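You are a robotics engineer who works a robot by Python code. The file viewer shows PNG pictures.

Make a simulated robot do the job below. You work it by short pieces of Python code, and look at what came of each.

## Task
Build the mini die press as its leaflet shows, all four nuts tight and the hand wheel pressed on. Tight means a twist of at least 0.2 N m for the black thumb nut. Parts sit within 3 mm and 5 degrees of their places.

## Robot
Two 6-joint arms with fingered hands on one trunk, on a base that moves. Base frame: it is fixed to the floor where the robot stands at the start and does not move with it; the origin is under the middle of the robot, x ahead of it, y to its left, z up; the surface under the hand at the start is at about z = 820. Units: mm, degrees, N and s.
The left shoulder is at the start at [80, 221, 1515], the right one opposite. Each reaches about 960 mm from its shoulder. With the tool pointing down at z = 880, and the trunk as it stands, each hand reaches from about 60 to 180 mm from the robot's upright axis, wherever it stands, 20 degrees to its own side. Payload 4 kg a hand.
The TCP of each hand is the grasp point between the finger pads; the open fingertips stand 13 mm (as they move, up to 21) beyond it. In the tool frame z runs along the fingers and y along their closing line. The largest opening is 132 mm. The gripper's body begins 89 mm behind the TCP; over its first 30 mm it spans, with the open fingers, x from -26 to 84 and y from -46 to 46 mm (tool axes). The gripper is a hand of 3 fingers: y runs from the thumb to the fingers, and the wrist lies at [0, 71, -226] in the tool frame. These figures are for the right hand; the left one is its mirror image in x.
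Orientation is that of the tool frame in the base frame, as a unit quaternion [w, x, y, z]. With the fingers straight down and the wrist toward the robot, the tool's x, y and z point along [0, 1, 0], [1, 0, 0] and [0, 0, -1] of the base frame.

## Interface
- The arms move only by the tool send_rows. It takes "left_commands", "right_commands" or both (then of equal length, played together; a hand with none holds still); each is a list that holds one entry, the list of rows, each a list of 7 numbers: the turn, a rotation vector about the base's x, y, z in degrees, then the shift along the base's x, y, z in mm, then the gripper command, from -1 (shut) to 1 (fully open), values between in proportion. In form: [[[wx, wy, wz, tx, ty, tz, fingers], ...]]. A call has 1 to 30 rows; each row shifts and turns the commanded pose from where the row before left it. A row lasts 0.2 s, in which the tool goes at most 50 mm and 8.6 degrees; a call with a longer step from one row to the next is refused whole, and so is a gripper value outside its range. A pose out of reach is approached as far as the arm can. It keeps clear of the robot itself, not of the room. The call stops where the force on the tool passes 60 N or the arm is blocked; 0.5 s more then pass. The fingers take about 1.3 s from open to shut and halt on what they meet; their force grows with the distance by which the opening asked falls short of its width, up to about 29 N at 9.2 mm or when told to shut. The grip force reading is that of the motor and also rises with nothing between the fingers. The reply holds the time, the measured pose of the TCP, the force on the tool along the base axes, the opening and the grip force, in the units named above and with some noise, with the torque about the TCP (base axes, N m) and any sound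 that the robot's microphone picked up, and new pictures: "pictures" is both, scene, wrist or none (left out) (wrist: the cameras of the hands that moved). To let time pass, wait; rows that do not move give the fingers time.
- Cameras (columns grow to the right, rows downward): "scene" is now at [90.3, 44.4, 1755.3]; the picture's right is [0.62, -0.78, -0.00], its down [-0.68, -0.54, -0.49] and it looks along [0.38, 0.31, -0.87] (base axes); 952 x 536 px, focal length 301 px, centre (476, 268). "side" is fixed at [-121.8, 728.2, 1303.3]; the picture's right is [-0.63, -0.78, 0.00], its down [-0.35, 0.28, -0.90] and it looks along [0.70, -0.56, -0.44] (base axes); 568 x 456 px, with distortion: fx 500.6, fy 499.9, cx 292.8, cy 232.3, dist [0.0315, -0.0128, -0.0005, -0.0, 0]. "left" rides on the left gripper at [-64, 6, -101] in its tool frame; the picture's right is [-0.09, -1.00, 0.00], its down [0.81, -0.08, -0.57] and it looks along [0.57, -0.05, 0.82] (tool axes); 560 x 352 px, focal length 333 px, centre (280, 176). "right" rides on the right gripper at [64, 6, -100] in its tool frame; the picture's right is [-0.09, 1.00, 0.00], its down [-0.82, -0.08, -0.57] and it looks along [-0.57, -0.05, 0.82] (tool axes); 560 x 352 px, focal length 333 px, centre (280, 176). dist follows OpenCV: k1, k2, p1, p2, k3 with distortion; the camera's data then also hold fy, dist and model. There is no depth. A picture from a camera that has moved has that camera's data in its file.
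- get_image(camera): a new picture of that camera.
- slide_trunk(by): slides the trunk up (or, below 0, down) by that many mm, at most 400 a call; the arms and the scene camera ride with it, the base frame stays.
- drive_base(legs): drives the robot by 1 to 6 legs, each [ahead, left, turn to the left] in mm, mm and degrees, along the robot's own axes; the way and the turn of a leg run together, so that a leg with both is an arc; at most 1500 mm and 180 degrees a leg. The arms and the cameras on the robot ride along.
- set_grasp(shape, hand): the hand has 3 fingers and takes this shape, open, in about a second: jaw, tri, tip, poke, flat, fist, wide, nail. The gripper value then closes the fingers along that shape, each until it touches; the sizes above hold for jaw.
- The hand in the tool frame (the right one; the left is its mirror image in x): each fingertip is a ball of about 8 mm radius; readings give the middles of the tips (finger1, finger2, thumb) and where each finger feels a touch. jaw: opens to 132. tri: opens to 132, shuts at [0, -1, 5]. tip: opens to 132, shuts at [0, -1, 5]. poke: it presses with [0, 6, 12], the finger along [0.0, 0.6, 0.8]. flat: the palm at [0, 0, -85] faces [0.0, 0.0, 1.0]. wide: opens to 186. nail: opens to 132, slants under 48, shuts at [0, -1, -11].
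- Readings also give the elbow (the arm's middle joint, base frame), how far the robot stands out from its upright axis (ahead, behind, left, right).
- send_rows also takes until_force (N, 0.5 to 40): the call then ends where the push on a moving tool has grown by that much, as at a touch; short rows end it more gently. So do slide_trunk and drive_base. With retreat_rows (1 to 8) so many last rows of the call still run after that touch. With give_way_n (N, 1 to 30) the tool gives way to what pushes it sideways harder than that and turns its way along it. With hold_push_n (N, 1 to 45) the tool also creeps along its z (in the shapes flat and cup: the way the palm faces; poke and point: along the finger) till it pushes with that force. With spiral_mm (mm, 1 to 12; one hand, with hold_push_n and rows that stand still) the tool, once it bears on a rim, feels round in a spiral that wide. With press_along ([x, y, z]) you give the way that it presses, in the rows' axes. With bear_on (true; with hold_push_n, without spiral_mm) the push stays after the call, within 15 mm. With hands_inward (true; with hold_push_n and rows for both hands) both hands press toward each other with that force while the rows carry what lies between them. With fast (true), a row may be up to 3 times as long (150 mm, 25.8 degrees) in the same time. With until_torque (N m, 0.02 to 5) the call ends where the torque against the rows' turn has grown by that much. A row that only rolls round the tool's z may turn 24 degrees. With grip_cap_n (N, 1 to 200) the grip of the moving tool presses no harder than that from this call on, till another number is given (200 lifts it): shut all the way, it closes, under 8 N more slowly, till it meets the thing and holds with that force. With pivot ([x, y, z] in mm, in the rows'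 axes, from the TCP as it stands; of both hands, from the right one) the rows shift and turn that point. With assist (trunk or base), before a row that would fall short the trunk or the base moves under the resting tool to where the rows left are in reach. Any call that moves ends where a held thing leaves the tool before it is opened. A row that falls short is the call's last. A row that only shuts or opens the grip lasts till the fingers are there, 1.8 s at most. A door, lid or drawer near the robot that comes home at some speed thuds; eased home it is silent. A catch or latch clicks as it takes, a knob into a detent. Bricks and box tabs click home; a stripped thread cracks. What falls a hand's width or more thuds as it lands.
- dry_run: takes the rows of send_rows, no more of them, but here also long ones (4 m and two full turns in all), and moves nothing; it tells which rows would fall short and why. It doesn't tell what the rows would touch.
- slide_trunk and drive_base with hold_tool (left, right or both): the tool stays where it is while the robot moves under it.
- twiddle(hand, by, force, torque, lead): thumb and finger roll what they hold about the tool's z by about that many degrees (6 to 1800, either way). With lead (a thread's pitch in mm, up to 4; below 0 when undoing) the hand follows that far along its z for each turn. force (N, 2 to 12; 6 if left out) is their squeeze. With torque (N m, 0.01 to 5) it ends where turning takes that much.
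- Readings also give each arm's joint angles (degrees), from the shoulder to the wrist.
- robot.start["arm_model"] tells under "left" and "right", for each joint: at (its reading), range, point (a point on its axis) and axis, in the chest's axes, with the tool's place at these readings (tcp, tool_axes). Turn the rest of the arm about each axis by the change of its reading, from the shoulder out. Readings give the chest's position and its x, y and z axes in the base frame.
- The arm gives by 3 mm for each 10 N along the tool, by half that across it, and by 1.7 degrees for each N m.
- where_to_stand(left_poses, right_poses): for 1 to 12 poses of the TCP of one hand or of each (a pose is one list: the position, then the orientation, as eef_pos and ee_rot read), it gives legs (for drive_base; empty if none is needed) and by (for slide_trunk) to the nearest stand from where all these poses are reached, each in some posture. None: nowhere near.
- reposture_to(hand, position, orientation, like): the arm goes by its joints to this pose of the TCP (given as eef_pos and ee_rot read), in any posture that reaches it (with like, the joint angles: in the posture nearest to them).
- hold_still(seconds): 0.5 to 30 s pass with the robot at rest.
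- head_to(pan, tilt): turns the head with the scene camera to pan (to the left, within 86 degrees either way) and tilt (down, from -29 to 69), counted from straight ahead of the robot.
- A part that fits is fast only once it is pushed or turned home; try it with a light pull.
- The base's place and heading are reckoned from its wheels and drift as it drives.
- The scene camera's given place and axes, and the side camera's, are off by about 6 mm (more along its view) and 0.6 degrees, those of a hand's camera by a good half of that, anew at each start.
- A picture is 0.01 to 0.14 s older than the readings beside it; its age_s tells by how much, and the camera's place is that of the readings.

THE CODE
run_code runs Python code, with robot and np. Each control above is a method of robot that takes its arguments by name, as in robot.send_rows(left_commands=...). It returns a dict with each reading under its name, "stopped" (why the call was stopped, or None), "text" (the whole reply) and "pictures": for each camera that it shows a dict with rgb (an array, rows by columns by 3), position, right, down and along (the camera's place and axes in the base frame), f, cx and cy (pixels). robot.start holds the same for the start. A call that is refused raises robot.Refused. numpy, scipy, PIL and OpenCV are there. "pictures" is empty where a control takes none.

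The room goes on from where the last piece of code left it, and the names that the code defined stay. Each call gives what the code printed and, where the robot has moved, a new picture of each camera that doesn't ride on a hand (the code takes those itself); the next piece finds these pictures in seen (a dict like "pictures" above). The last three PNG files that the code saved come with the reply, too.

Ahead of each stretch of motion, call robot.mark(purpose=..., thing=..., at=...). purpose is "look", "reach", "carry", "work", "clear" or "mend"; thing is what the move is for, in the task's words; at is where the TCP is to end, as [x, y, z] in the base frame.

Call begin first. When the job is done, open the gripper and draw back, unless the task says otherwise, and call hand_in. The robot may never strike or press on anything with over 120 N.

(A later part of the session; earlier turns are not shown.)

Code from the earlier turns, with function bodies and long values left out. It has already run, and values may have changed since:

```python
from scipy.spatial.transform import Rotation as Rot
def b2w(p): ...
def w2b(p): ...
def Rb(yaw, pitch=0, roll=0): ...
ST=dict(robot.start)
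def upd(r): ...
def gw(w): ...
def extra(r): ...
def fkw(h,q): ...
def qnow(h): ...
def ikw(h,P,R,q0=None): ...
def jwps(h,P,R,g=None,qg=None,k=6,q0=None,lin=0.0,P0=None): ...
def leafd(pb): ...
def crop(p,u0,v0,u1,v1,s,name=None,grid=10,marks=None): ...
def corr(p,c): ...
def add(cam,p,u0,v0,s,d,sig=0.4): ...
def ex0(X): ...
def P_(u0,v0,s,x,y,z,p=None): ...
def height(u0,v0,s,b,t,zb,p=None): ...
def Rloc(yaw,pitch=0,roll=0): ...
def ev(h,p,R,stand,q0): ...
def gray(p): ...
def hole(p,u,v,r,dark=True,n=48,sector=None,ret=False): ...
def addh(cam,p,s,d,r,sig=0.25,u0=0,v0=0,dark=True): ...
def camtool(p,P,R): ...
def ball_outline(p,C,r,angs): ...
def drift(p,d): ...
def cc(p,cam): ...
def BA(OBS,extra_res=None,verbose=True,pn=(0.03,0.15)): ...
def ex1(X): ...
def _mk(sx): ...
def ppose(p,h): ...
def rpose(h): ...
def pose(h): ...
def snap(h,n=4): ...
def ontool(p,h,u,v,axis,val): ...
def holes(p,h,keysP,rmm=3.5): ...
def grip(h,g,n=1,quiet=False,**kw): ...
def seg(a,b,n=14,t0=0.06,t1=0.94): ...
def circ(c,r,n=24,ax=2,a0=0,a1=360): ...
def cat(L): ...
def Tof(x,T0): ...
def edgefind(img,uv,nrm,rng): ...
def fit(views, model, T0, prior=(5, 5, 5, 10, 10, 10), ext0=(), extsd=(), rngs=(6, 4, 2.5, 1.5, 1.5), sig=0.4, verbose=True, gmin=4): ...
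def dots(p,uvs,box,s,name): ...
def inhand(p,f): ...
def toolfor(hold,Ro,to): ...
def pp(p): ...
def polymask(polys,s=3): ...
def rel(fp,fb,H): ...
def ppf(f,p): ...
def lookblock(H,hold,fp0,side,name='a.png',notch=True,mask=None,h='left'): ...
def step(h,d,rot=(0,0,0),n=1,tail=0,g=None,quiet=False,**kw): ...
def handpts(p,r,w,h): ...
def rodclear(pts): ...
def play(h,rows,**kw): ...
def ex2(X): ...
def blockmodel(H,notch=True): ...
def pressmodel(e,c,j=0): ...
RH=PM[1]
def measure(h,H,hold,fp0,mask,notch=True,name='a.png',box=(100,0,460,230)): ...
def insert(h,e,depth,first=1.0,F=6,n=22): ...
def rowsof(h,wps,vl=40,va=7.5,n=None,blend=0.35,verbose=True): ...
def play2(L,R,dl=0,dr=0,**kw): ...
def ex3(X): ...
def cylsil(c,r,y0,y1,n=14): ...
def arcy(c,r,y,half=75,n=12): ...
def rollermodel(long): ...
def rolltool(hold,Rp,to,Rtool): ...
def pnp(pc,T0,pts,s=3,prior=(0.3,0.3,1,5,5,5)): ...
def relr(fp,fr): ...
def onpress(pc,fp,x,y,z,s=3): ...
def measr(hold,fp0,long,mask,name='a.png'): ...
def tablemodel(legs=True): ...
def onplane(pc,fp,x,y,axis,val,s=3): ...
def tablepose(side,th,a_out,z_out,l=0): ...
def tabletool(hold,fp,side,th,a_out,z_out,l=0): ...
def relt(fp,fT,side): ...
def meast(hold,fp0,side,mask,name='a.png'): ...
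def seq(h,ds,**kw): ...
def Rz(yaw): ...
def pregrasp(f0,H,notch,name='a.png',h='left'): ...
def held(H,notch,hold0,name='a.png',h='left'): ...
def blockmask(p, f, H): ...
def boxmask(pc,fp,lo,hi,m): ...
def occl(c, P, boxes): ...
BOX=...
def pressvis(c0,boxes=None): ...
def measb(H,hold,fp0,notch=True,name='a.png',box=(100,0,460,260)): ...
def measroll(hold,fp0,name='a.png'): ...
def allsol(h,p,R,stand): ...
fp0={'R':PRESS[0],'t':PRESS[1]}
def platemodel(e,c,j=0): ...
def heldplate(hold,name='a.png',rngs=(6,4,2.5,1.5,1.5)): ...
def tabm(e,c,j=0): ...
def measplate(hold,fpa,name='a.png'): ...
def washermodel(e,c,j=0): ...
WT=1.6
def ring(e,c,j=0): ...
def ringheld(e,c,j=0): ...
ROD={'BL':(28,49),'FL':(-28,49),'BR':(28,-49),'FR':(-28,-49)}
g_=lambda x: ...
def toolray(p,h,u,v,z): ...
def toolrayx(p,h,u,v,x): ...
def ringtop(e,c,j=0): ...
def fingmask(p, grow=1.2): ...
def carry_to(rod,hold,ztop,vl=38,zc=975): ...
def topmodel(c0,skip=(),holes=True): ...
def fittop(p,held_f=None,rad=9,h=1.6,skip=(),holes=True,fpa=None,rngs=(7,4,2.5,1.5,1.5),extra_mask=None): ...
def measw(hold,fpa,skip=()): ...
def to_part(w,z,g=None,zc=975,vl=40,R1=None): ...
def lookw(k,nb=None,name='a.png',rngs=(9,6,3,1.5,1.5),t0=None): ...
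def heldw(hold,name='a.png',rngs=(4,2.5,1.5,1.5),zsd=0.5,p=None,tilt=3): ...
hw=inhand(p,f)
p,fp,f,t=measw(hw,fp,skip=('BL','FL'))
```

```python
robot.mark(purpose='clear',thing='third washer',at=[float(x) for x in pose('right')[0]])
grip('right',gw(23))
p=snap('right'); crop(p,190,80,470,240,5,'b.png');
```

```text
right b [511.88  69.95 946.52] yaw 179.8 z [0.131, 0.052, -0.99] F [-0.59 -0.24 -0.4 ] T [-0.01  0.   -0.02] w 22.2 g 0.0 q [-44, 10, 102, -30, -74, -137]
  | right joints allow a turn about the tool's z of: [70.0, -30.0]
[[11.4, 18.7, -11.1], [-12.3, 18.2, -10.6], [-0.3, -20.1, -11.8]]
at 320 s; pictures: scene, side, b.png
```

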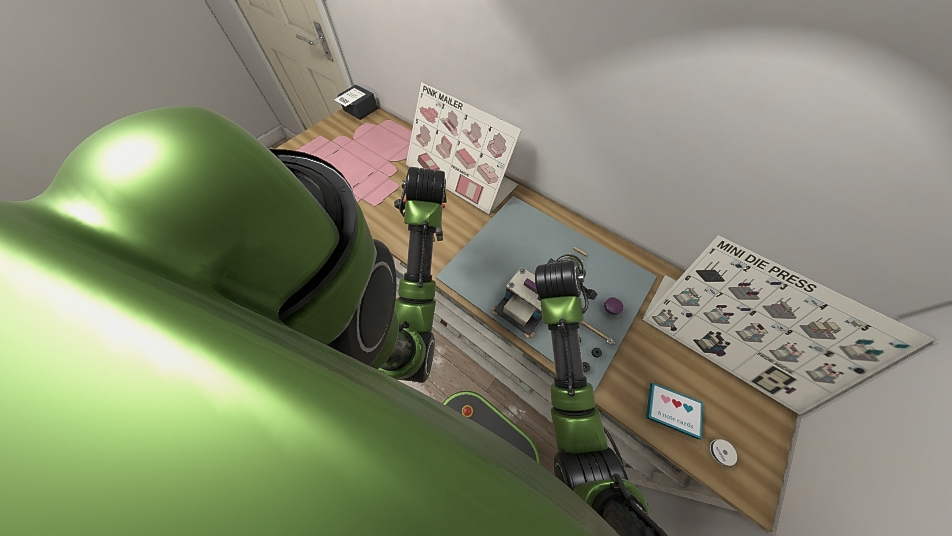

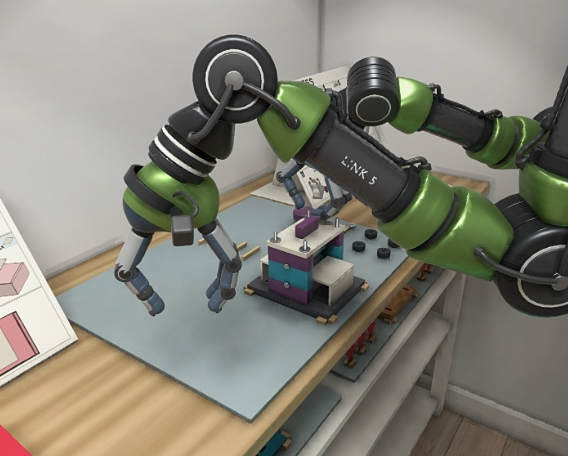

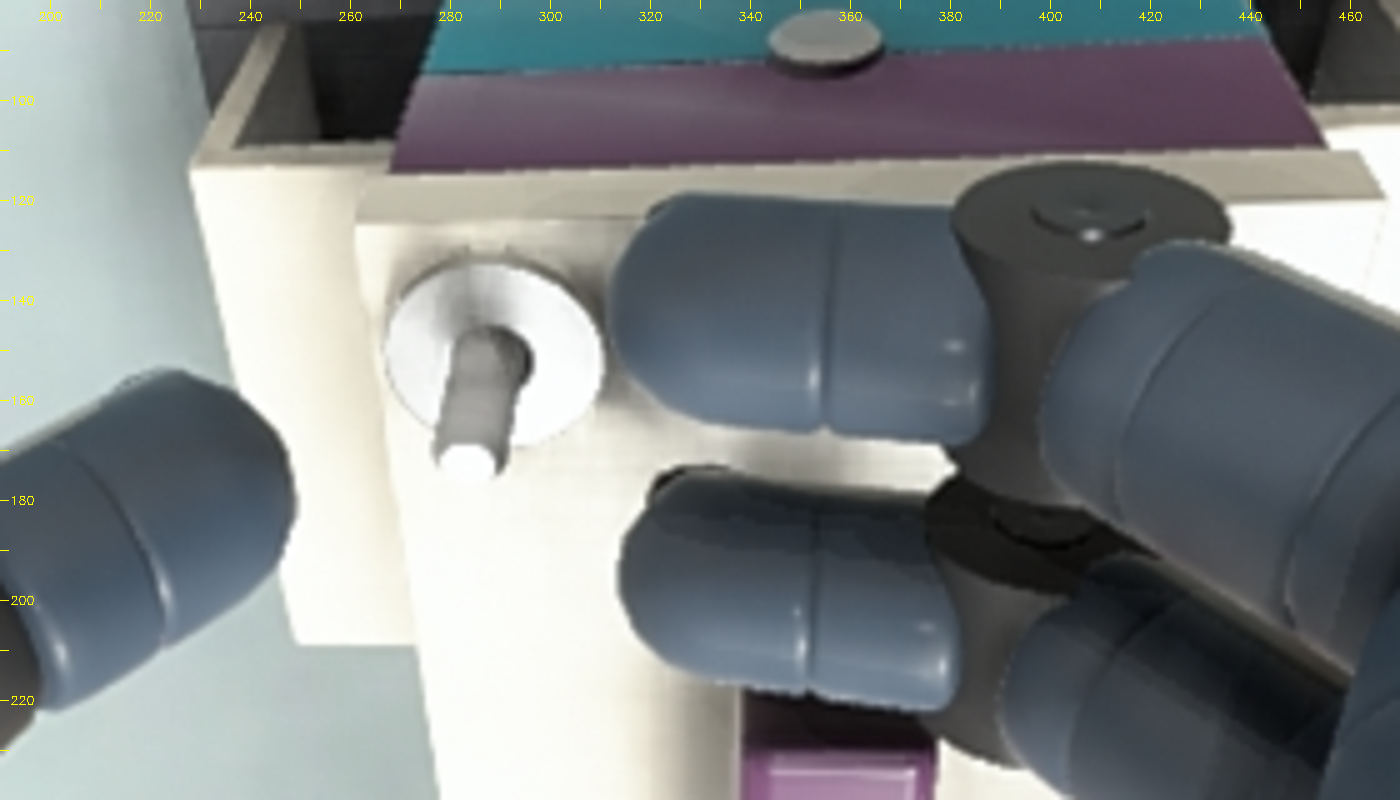

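```python
w=np.array([531.6,-129.7,837.2])+[-2.2,0,0]
robot.mark(purpose='reach',thing='fourth washer',at=[float(x) for x in b2w([w[0],w[1],833])])
to_part(w,845,g=gw(26.5),R1=Rb(180,-7))
p,f,hh=lookw('w4',None,t0=b2w([531.6,-129.7,837.2]))
```

```text
right 10 min margin 9 q [ -16.    4.   96.   -9.  -68. -163.]
[[512.0, 70.0, 947.0], [512.0, 70.0, 962.0], [514.0, 51.0, 966.0], [516.0, 28.0, 964.0], [518.0, 1.0, 952.0], [521.0, -30.0, 934.0], [523.0, -61.0, 916.0], [526.0, -92.0, 897.0], [529.0, -123.0, 879.0], [529.0, -130.0, 856.0], [529.0, -130.0, 845.0]]
right b [ 526.52 -128.17  844.07] yaw -179.7 z [-0.12, 0.005, -0.993] F [ 0.02  0.41 -0.3 ] T [ 0.02 -0.01 -0.02] w 25.1 g 0.1 q [-16, 3, 96, -9, -68, -163]
  | right joints allow a turn about the tool's z of: [90.0, 0.0]
fit n 58 med 0.1 inl 0.98 x [ 0.01  0.03 -0.   -0.79  0.12  1.16] sd [0.2  0.2  0.01 0.04 0.24 0.4 ]
w4 [ 530.81 -129.58  838.36] in hand [ 1.46 -4.93  5.15]
at 323 s; pictures: scene, side, a.png
```

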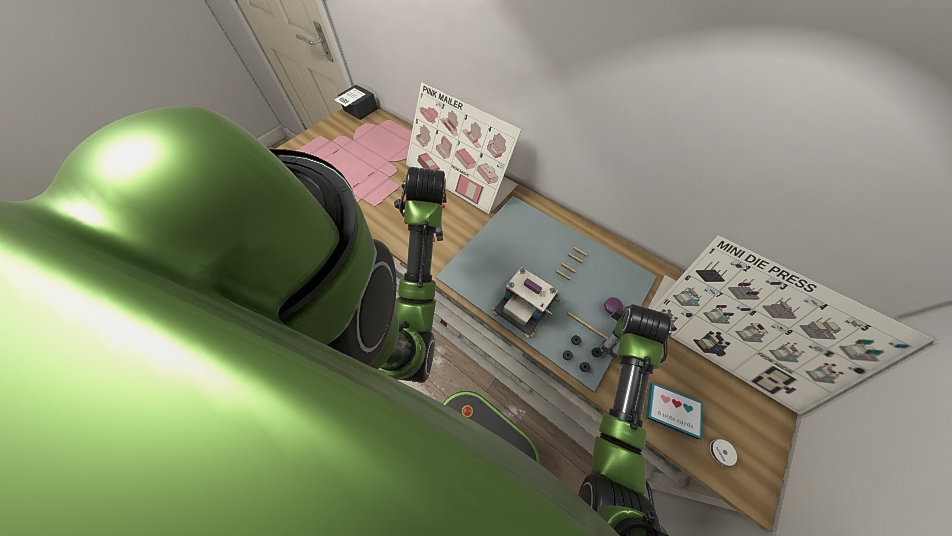

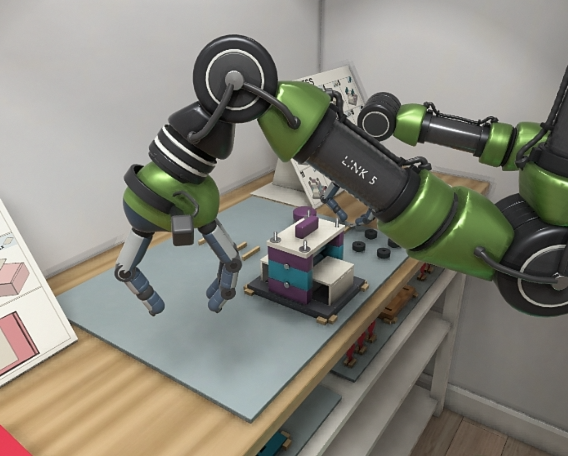

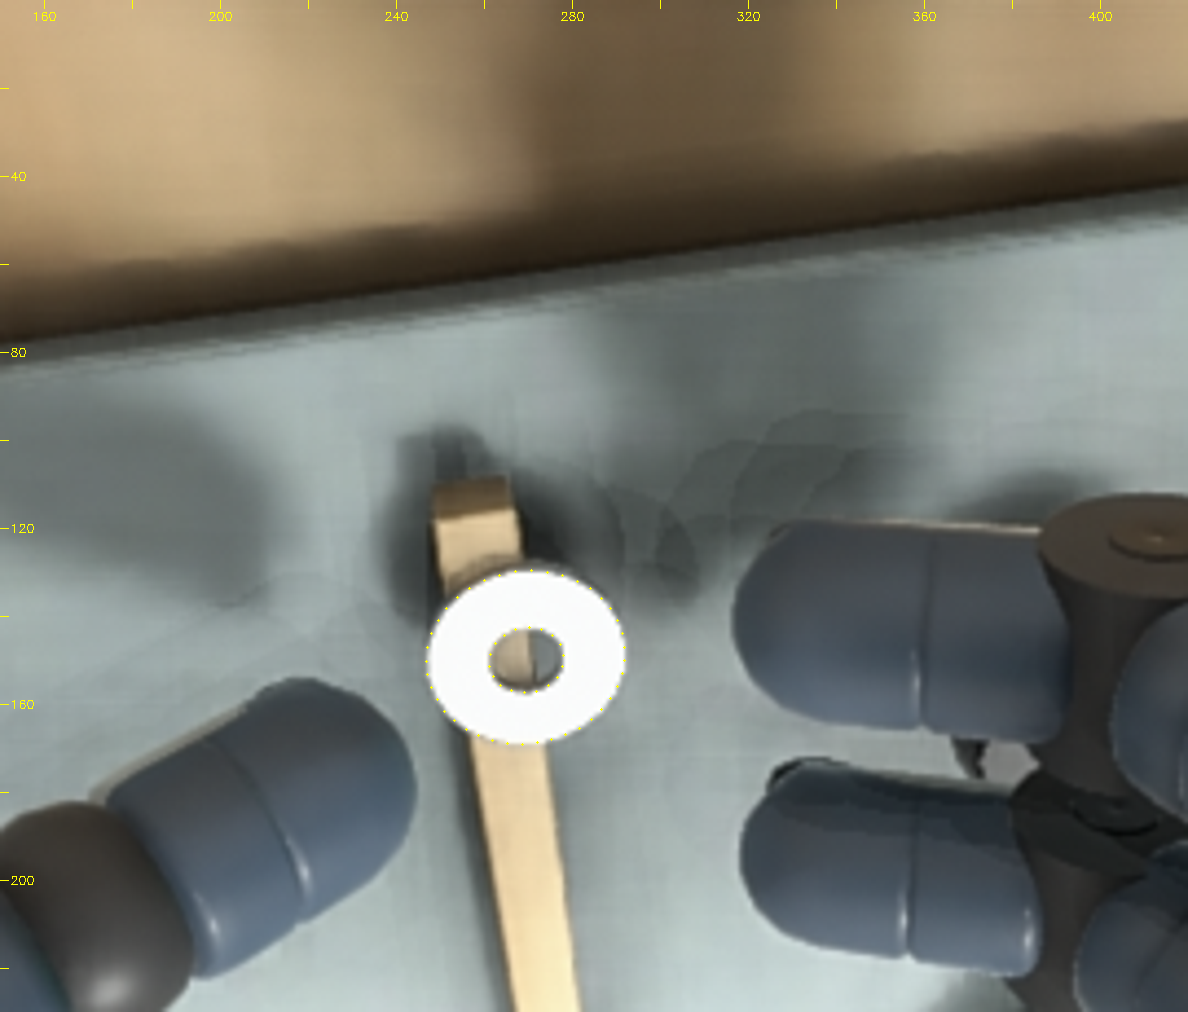

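```python
want=np.array([0,1.6,-4.9]); d=w2b(p['R']@(hh[1]-want)); print(d)
dxy=d*[1,1,0]*0.9; dz=d*[0,0,1]
seq('right',[dxy*0.5+dz*0.15,dxy*0.5+dz*0.2,dz*0.25,dz*0.25,dz*0.15,[0,0,0]])
p,f,hh=lookw('w4',None,t0=f['t'],rngs=(6,3,1.5,1.5))
```

```text
[  5.29  -1.38 -10.77]
right b [ 531.63 -129.13  834.37] yaw -179.8 z [-0.119, 0.004, -0.993] F [ 0.34 -0.62  0.1 ] T [ 0.   -0.03 -0.03] w 25.1 g 0.0 q [-16, 4, 94, -9, -66, -163]
  | right joints allow a turn about the tool's z of: [100.0, 0.0]
fit n 58 med 0.13 inl 1.0 x [-0.   -0.02  0.   -0.42  0.22 -0.2 ] sd [0.19 0.2  0.01 0.05 0.25 0.38]
w4 [ 530.39 -129.36  838.15] in hand [ 0.21  1.68 -3.61]
at 324 s; pictures: scene, side, a.png
```

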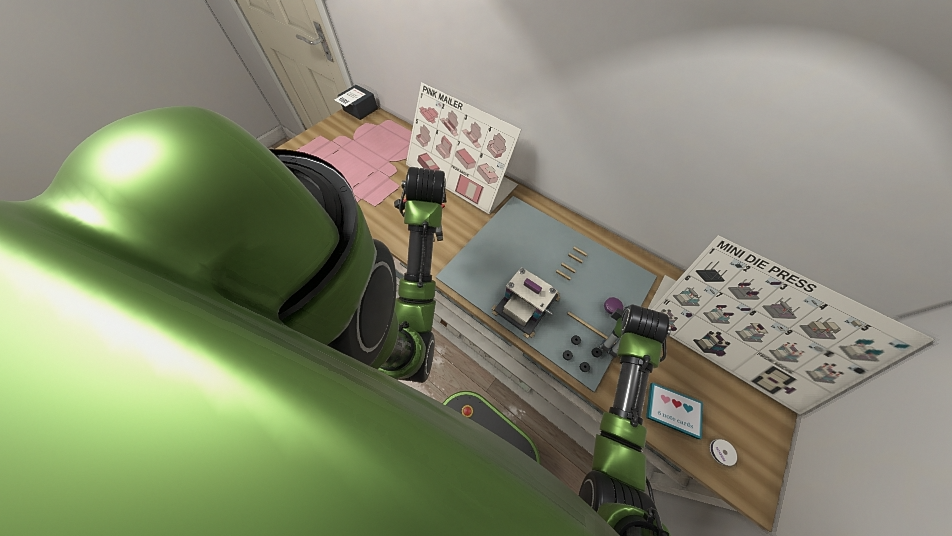

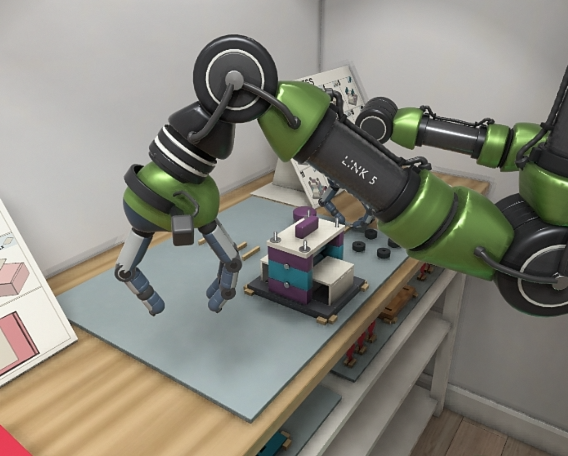

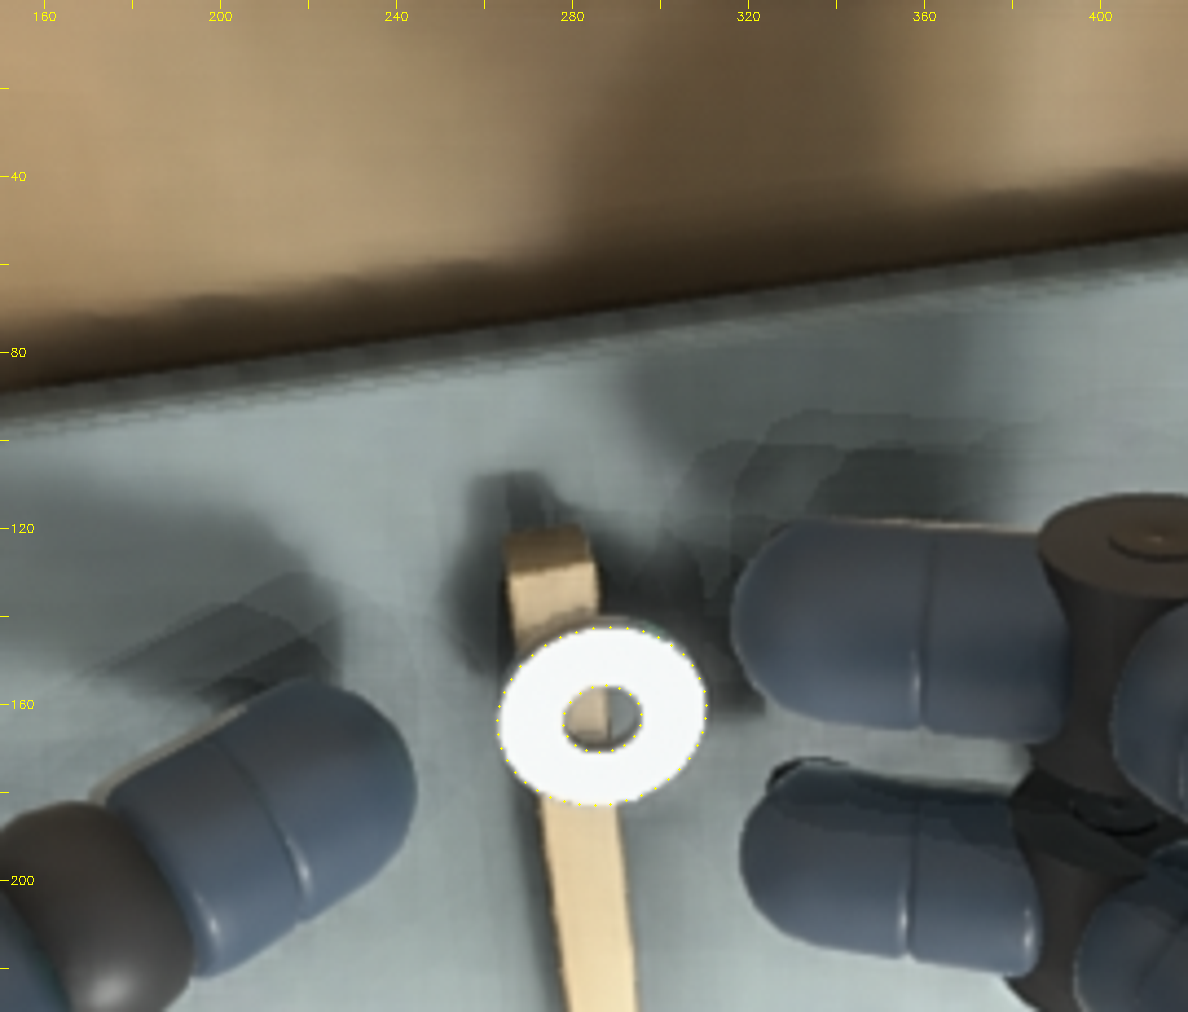

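```python
seq('right',[[0.1,0,-0.8],[0.1,0,-0.8],[0,0,0]])
p,f,hh=lookw('w4',None,t0=f['t'],rngs=(6,3,1.5,1.5))
if -6.0<hh[1][2]<-4.6 and 0.3<hh[1][1]<3.0 and abs(hh[1][0])<1.6:
    grip('right',-1,n=2,grip_cap_n=5)
    p,f,hw=heldw((hh[0],hh[1]*[1,0.2,1]),'a.png',rngs=(6,4,2.5,1.5,1.5),tilt=10)
```

```text
right b [ 532.75 -130.12  832.62] yaw -179.8 z [-0.119, 0.005, -0.993] F [1.5 0.5 0.4] T [-0.01  0.01 -0.04] w 25.1 g 0.0 q [-16, 4, 94, -9, -66, -163]
  | right joints allow a turn about the tool's z of: [100.0, 0.0]
fit n 58 med 0.11 inl 1.0 x [-0.03  0.03 -0.    1.28 -1.32 -0.46] sd [0.2  0.2  0.01 0.04 0.23 0.35]
w4 [ 531.67 -130.67  837.69] in hand [ 0.52  1.68 -4.9 ]
right b [ 532.11 -128.59  833.68] yaw -179.8 z [-0.118, 0.004, -0.993] F [0.95 0.04 2.1 ] T [-0.01  0.01  0.01] w 4.3 g 5.2 q [-16, 4, 94, -9, -66, -163]
  | right_touch: [[7.2, 3.7, -4.9], [-6.9, 4.7, -6.2], [0.9, -8.0, -4.9]]
  | right joints allow a turn about the tool's z of: [100.0, 0.0]
[[12.0, 9.2, -10.7], [-12.1, 8.7, -10.6], [0.1, -11.0, -13.4]]
fit n 37 med 0.55 inl 0.62 x [ 0.35  7.16 -0.    0.98 -0.13  0.02] sd [1.04 2.43 0.01 0.12 0.33 0.49]
washer [ 533.34 -129.27  838.61] [ 0.66 -0.64 -5.04] normal (bench) [ 0.12 -0.01  0.99]
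at 327 s; pictures: scene, side, a.png
```

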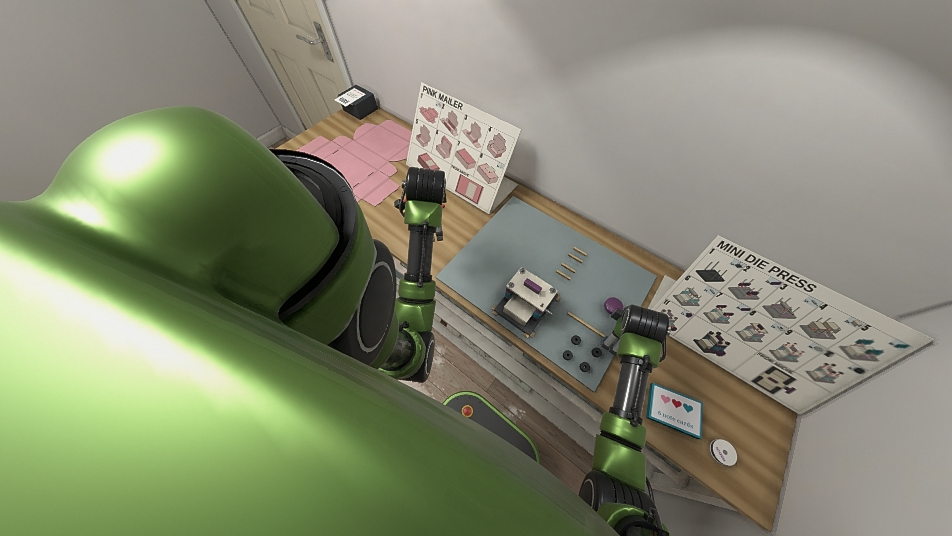

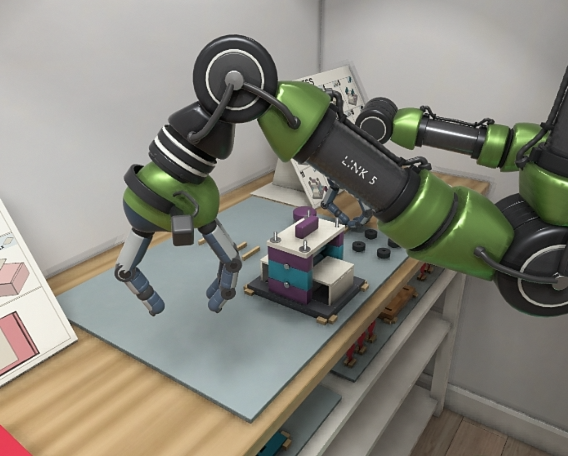

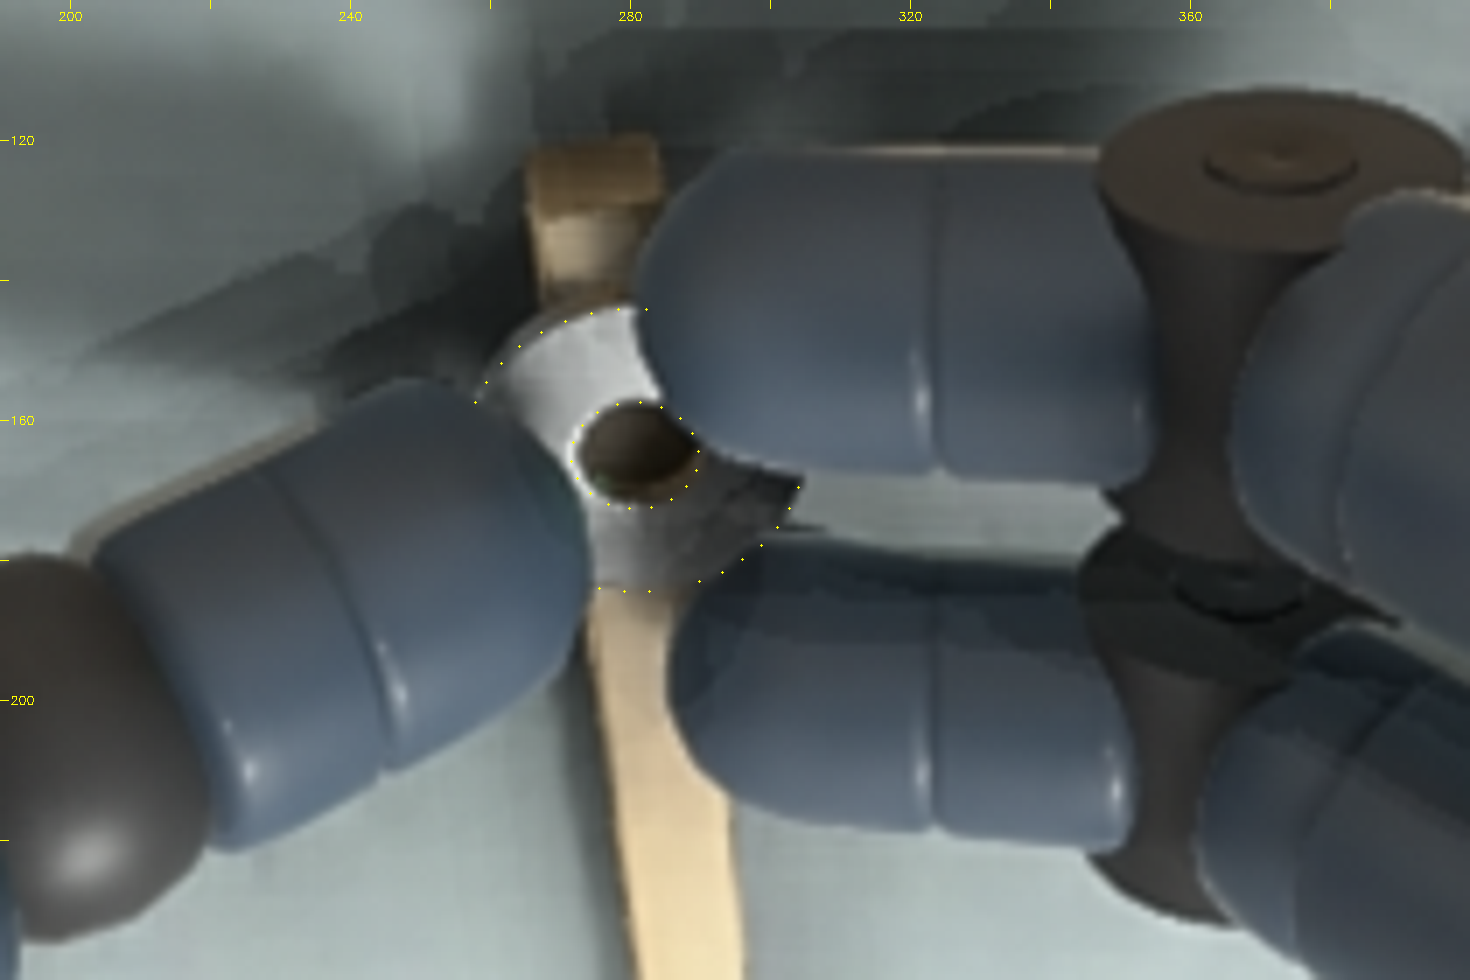

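```python
robot.mark(purpose='carry',thing='fourth washer onto the front-right rod',at=[float(x) for x in pp([*ROD['FR'],RH])])
seq('right',[[0,0,1.5],[0,0,1.5],[0,0,2],[0,0,3],[0,0,0]])
p,f,hw=heldw(hw,'a.png',rngs=(5,4,2.5,1.5,1.5),tilt=10); print(ST['right_fingertips'])
```

```text
right b [ 533.19 -129.99  839.22] yaw -179.7 z [-0.12, 0.004, -0.993] F [ 0.04 -0.22 -0.3 ] T [ 0.02 -0.04  0.05] w 3.7 g 5.3 q [-16, 4, 95, -9, -67, -163]
  | right_touch: [[7.2, 4.8, -4.8], [-7.5, 4.4, -4.7], [1.8, -9.3, -5.6]]
  | right joints allow a turn about the tool's z of: [90.0, 0.0]
fit n 36 med 0.28 inl 0.78 x [-0.99  0.57  0.    0.19  0.12 -0.11] sd [1.05 2.21 0.01 0.09 0.34 0.52]
washer [ 534.6  -130.54  844.01] [ 0.53 -0.82 -4.93] normal (bench) [0.14 0.01 0.99]
[[12.0, 9.2, -10.7], [-12.1, 8.7, -10.6], [0.1, -11.0, -13.4]]
at 328 s; pictures: scene, side, a.png
```

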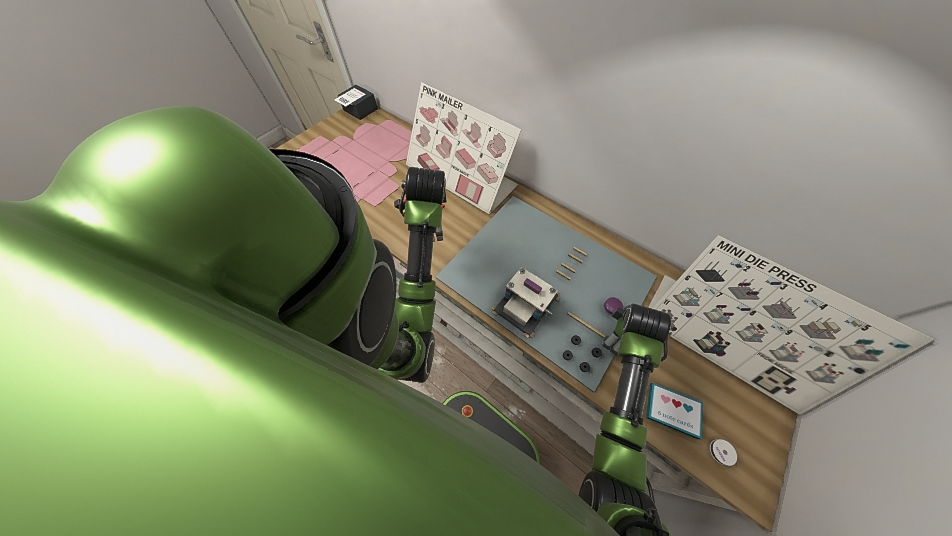

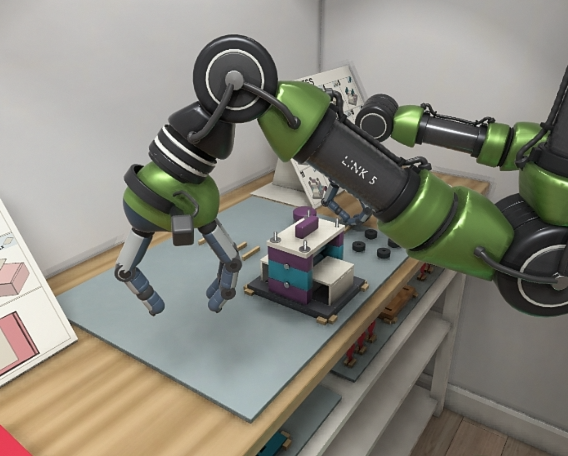

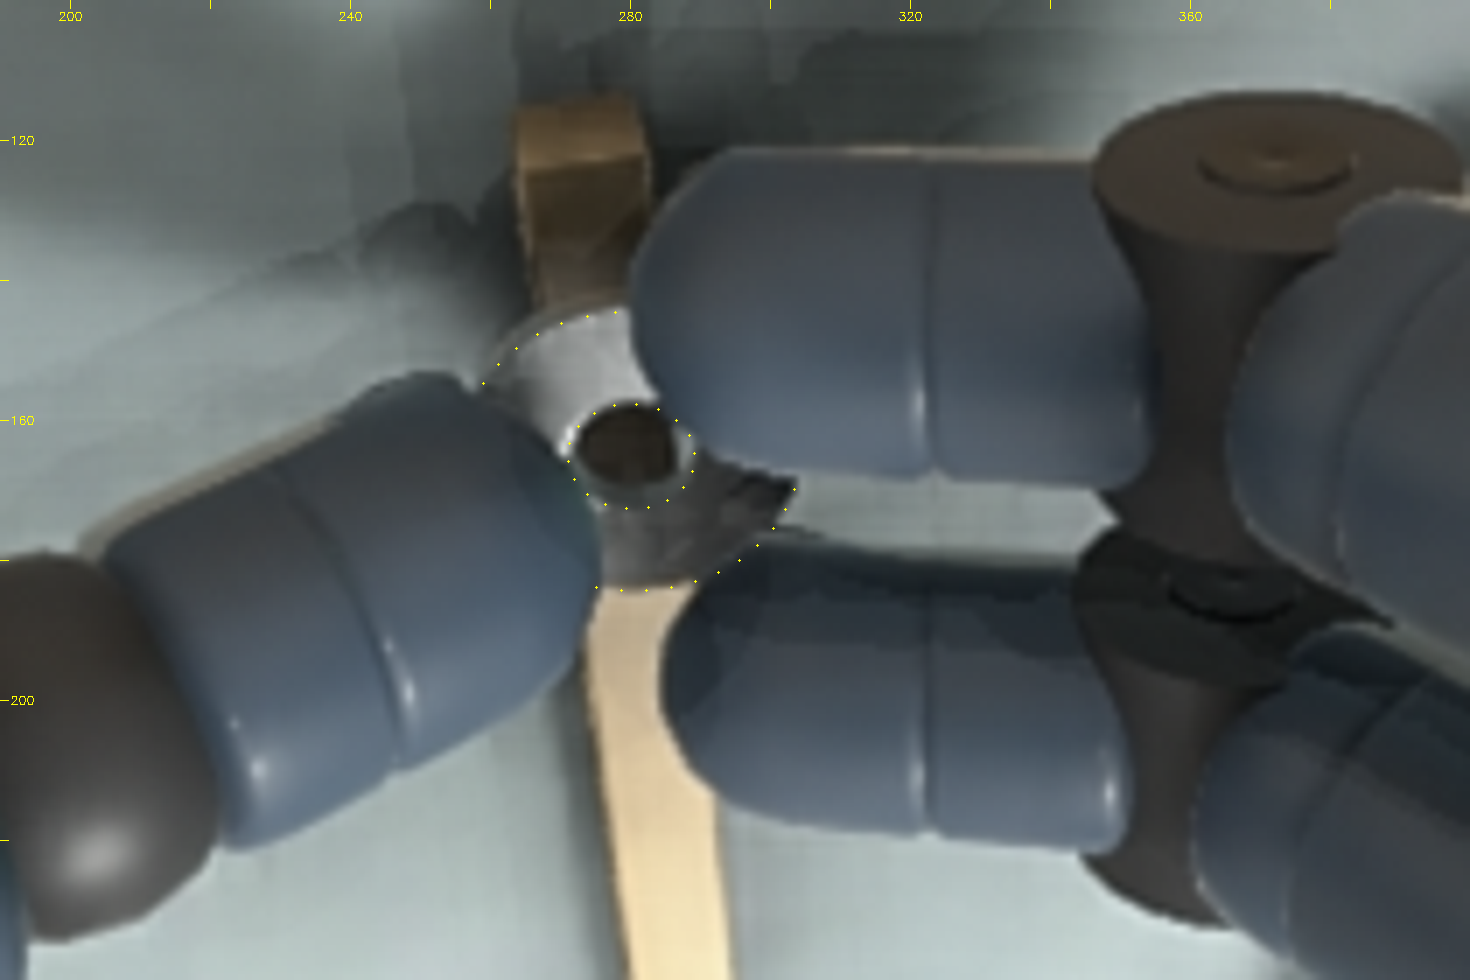

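```python
Rh=Rot.from_rotvec([0,0,0]).as_matrix()
hw2=(hw[0],hw[1])
carry_to('FR',hw2,RH+WT+6.5)
p,fp,f,t=measw(hw,fp0,skip=('BL','FL','BR'))
```

```text
right 10 min margin 8 q [ -48.    9.  107.  -28.  -86. -138.]
[[533.0, -130.0, 839.0], [533.0, -130.0, 854.0], [525.0, -108.0, 873.0], [515.0, -83.0, 891.0], [505.0, -59.0, 909.0], [495.0, -34.0, 927.0], [486.0, -9.0, 945.0], [476.0, 16.0, 963.0], [464.0, 44.0, 967.0], [456.0, 65.0, 962.0], [454.0, 72.0, 955.0]]
right b [451.4   69.51 954.63] yaw 179.9 z [0.013, 0.013, -1.0] F [-0.4  -1.03  0.3 ] T [ 0.01 -0.01  0.  ] w 3.6 g 5.0 q [-48, 8, 108, -28, -86, -138]
  | right_touch: [[7.0, 4.5, -5.2], [-6.8, 4.1, -5.0], [1.6, -9.1, -4.7]]
  | right joints allow a turn about the tool's z of: [50.0, -30.0]
fit n 37 med 0.33 inl 0.65 x [ 0.89 -2.09  0.    0.06 -0.12 -0.  ] sd [1.15 2.1  0.01 0.07 0.1  0.1 ]
washer [452.23  68.8  959.56] [ 0.65 -0.89 -4.93] normal (bench) [-0.03 -0.01  1.  ]
fit n 115 med 0.26 inl 0.69 x [ 1.24  0.   -0.13 -0.01 -1.09  0.54] sd [0.12 0.13 0.09 0.22 0.33 0.21]
press [482.39 118.91 842.54]
washer top in press [-30.06 -47.64 118.07]
at 331 s; pictures: scene, side, a.png
```

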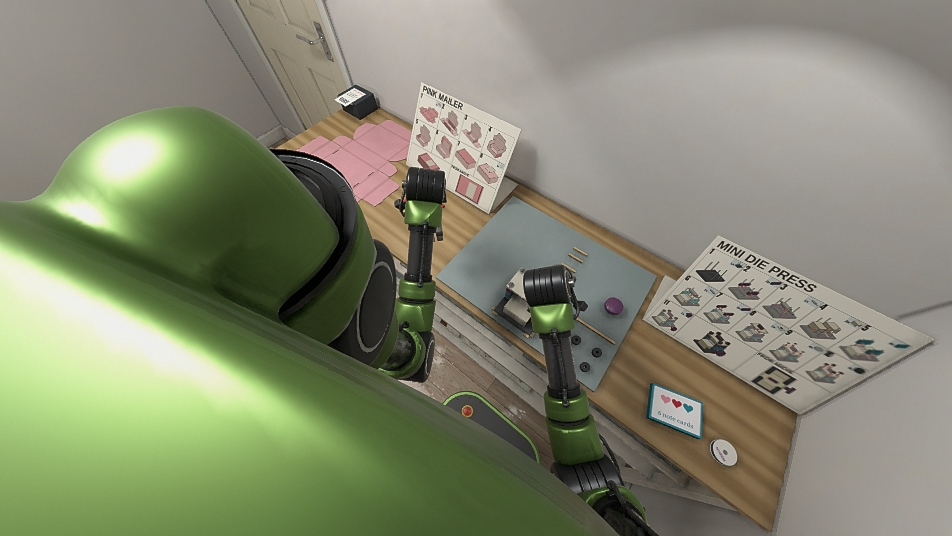

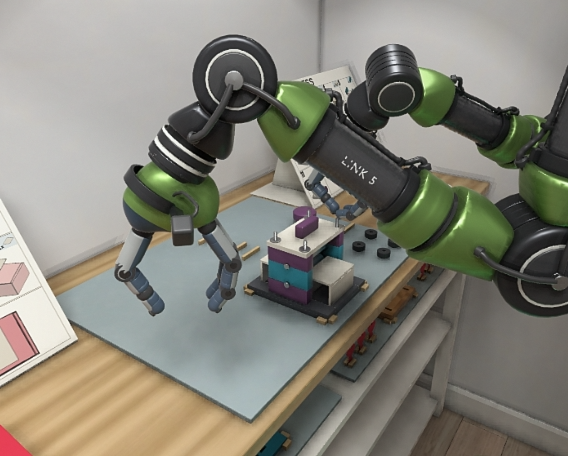

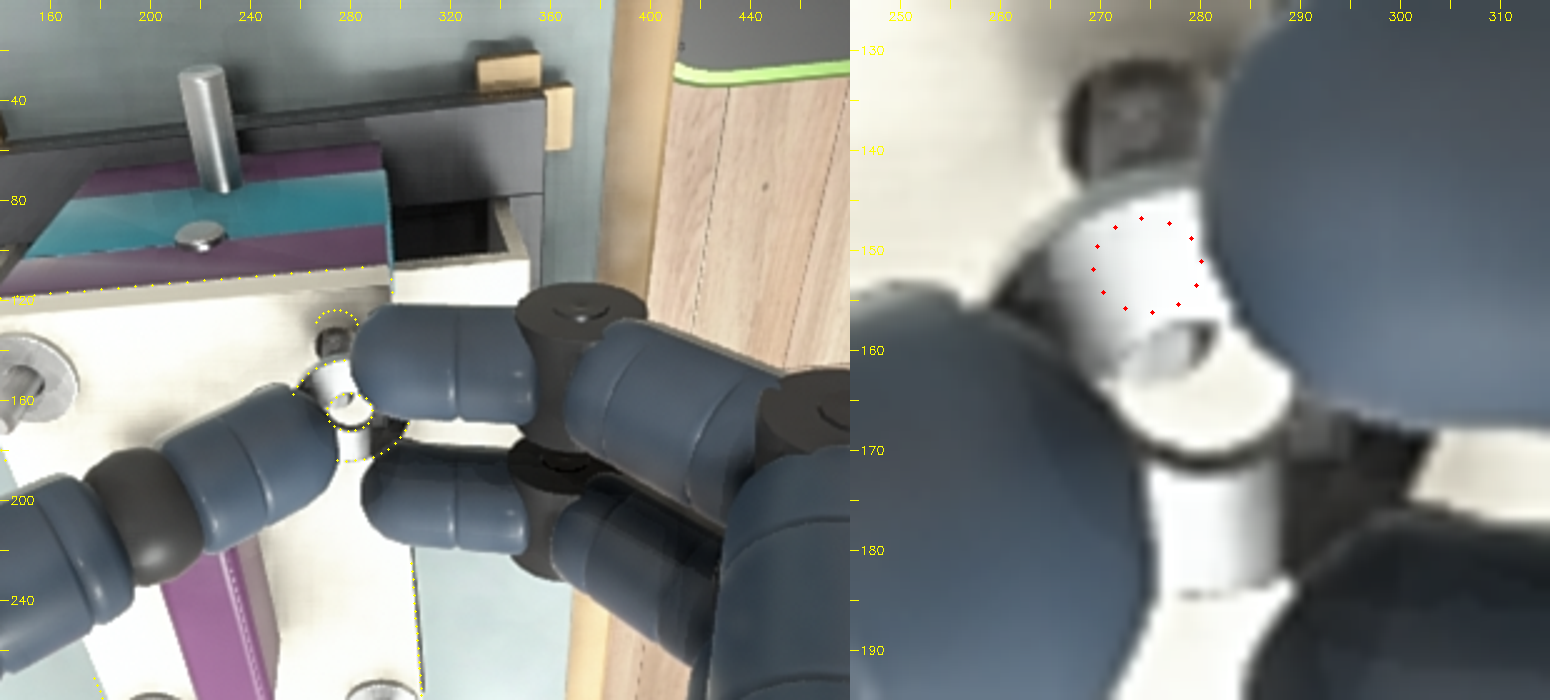

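```python
def bestfit(p,f,skip,fpa=None,holes=True,rad=8.92,h=1.6,offs=((0,0),(0,2.5),(0,-2.5),(2,0),(-2,0)),rngs=(4,2.5,1.5,1.5)):
    import io,contextlib,re
    fpa=fpa or fp0; best=None
    for o in offs:
        s=io.StringIO()
        with contextlib.redirect_stdout(s): g=fittop(p,f,rad=rad,h=h,skip=skip,holes=holes,fpa=dict(R=fpa['R'],t=fpa['t']+b2w([*o,0])),rngs=rngs)
        m=re.search(r'fit n (\d+) med ([\d.]+) inl ([\d.]+)',s.getvalue()); sc=int(m[1])*float(m[3])-10*np.abs(g['x'][:2]).sum()
        if best is None or sc>best[0]: best=(sc,g,s.getvalue())
    print(best[2].strip()); return best[1]
fp=bestfit(p,f,('BL','FL','BR'))
t=fp['R'].T@(f['t']-fp['t']); print(t)
dots(p,fp['uv']+f['uv'],(100,60,400,352),4,'a.png')
```

```text
fit n 110 med 0.16 inl 0.89 x [ 0.04  0.03 -0.11  0.03 -2.33 -0.52] sd [0.09 0.12 0.07 0.19 0.23 0.13]
press [482.43 120.17 841.48]
[-30.17 -51.35 118.1 ]
at 331 s; pictures: a.png
```

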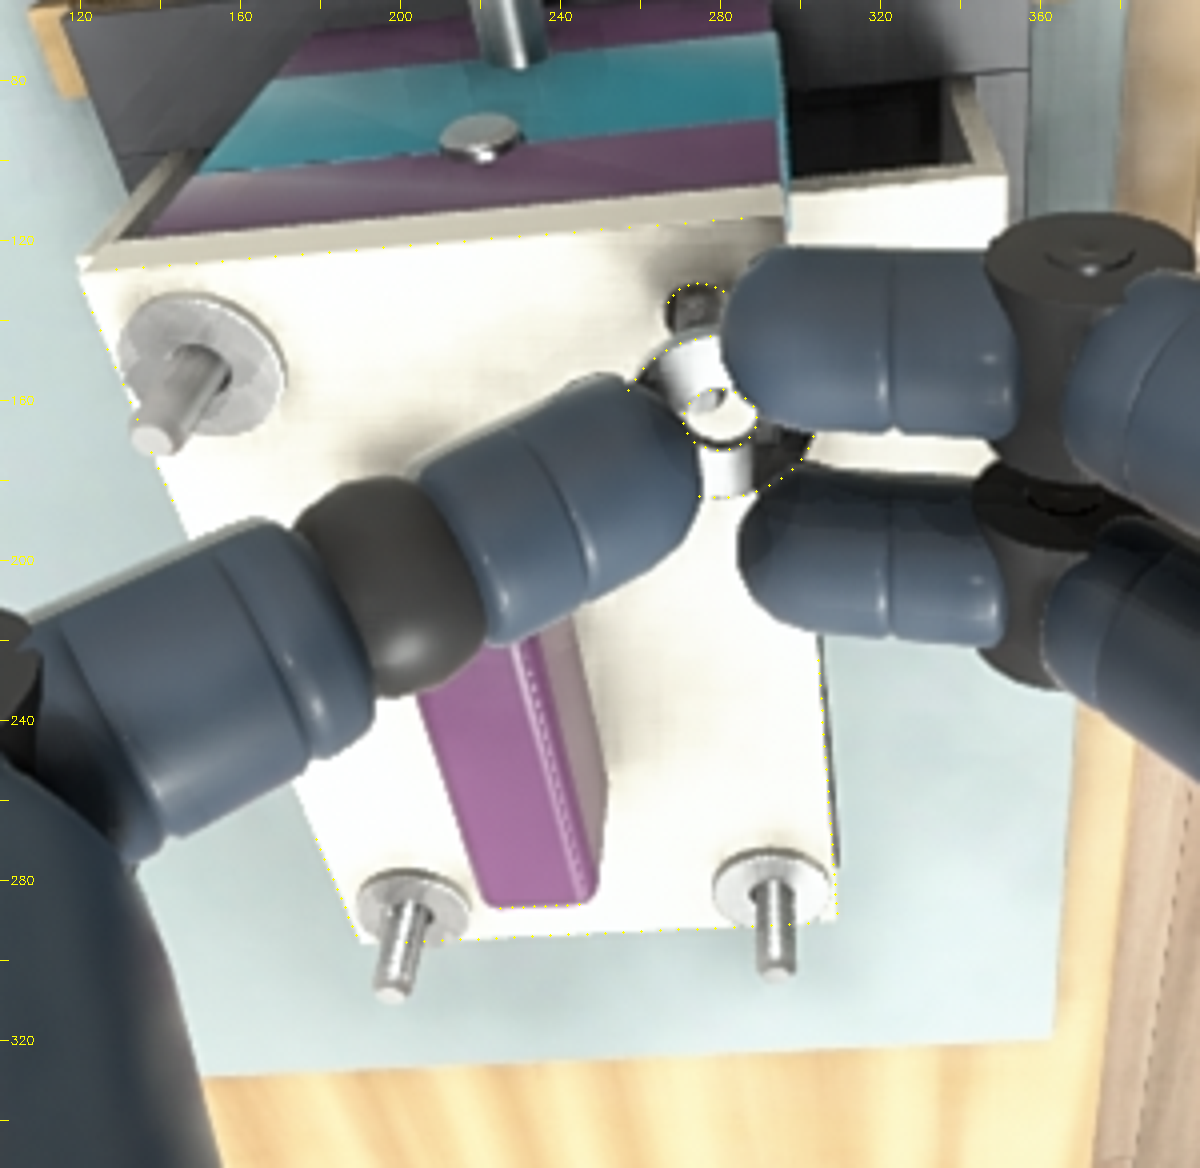

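```python
seq('right',[[0.9,0.9,-1.3],[0.8,0.8,-1.4],[0,0,-1.3]],until_force=2.5)
hw=inhand(p,f)
p,fp,f,t=measw(hw,fp,skip=('BL','FL','BR'))
```

```text
right b [454.13  74.   950.49] yaw 179.9 z [0.011, 0.011, -1.0] F [ 0.01 -0.32  0.  ] T [ 0.02 -0.01  0.02] w 3.6 g 4.8 q [-48, 9, 106, -28, -85, -138]
  | right_touch: [[7.4, 5.0, -4.9], [-6.6, 3.8, -4.8], [1.4, -8.6, -4.5]]
  | right joints allow a turn about the tool's z of: [50.0, -30.0]
fit n 36 med 0.48 inl 0.61 x [ 0.42 -0.33  0.    0.04  0.03 -0.01] sd [0.93 1.79 0.01 0.08 0.1  0.1 ]
washer [455.01  73.32 955.41] [ 0.63 -0.93 -4.92] normal (bench) [-0.04 -0.02  1.  ]
fit n 115 med 0.32 inl 0.71 x [ 1.23  1.63  0.6  -2.93 -0.06 -0.34] sd [0.13 0.25 0.1  0.39 0.33 0.2 ]
press [479.5  120.12 841.14]
washer top in press [-28.18 -44.04 114.52]
at 332 s; pictures: scene, side, a.png
```

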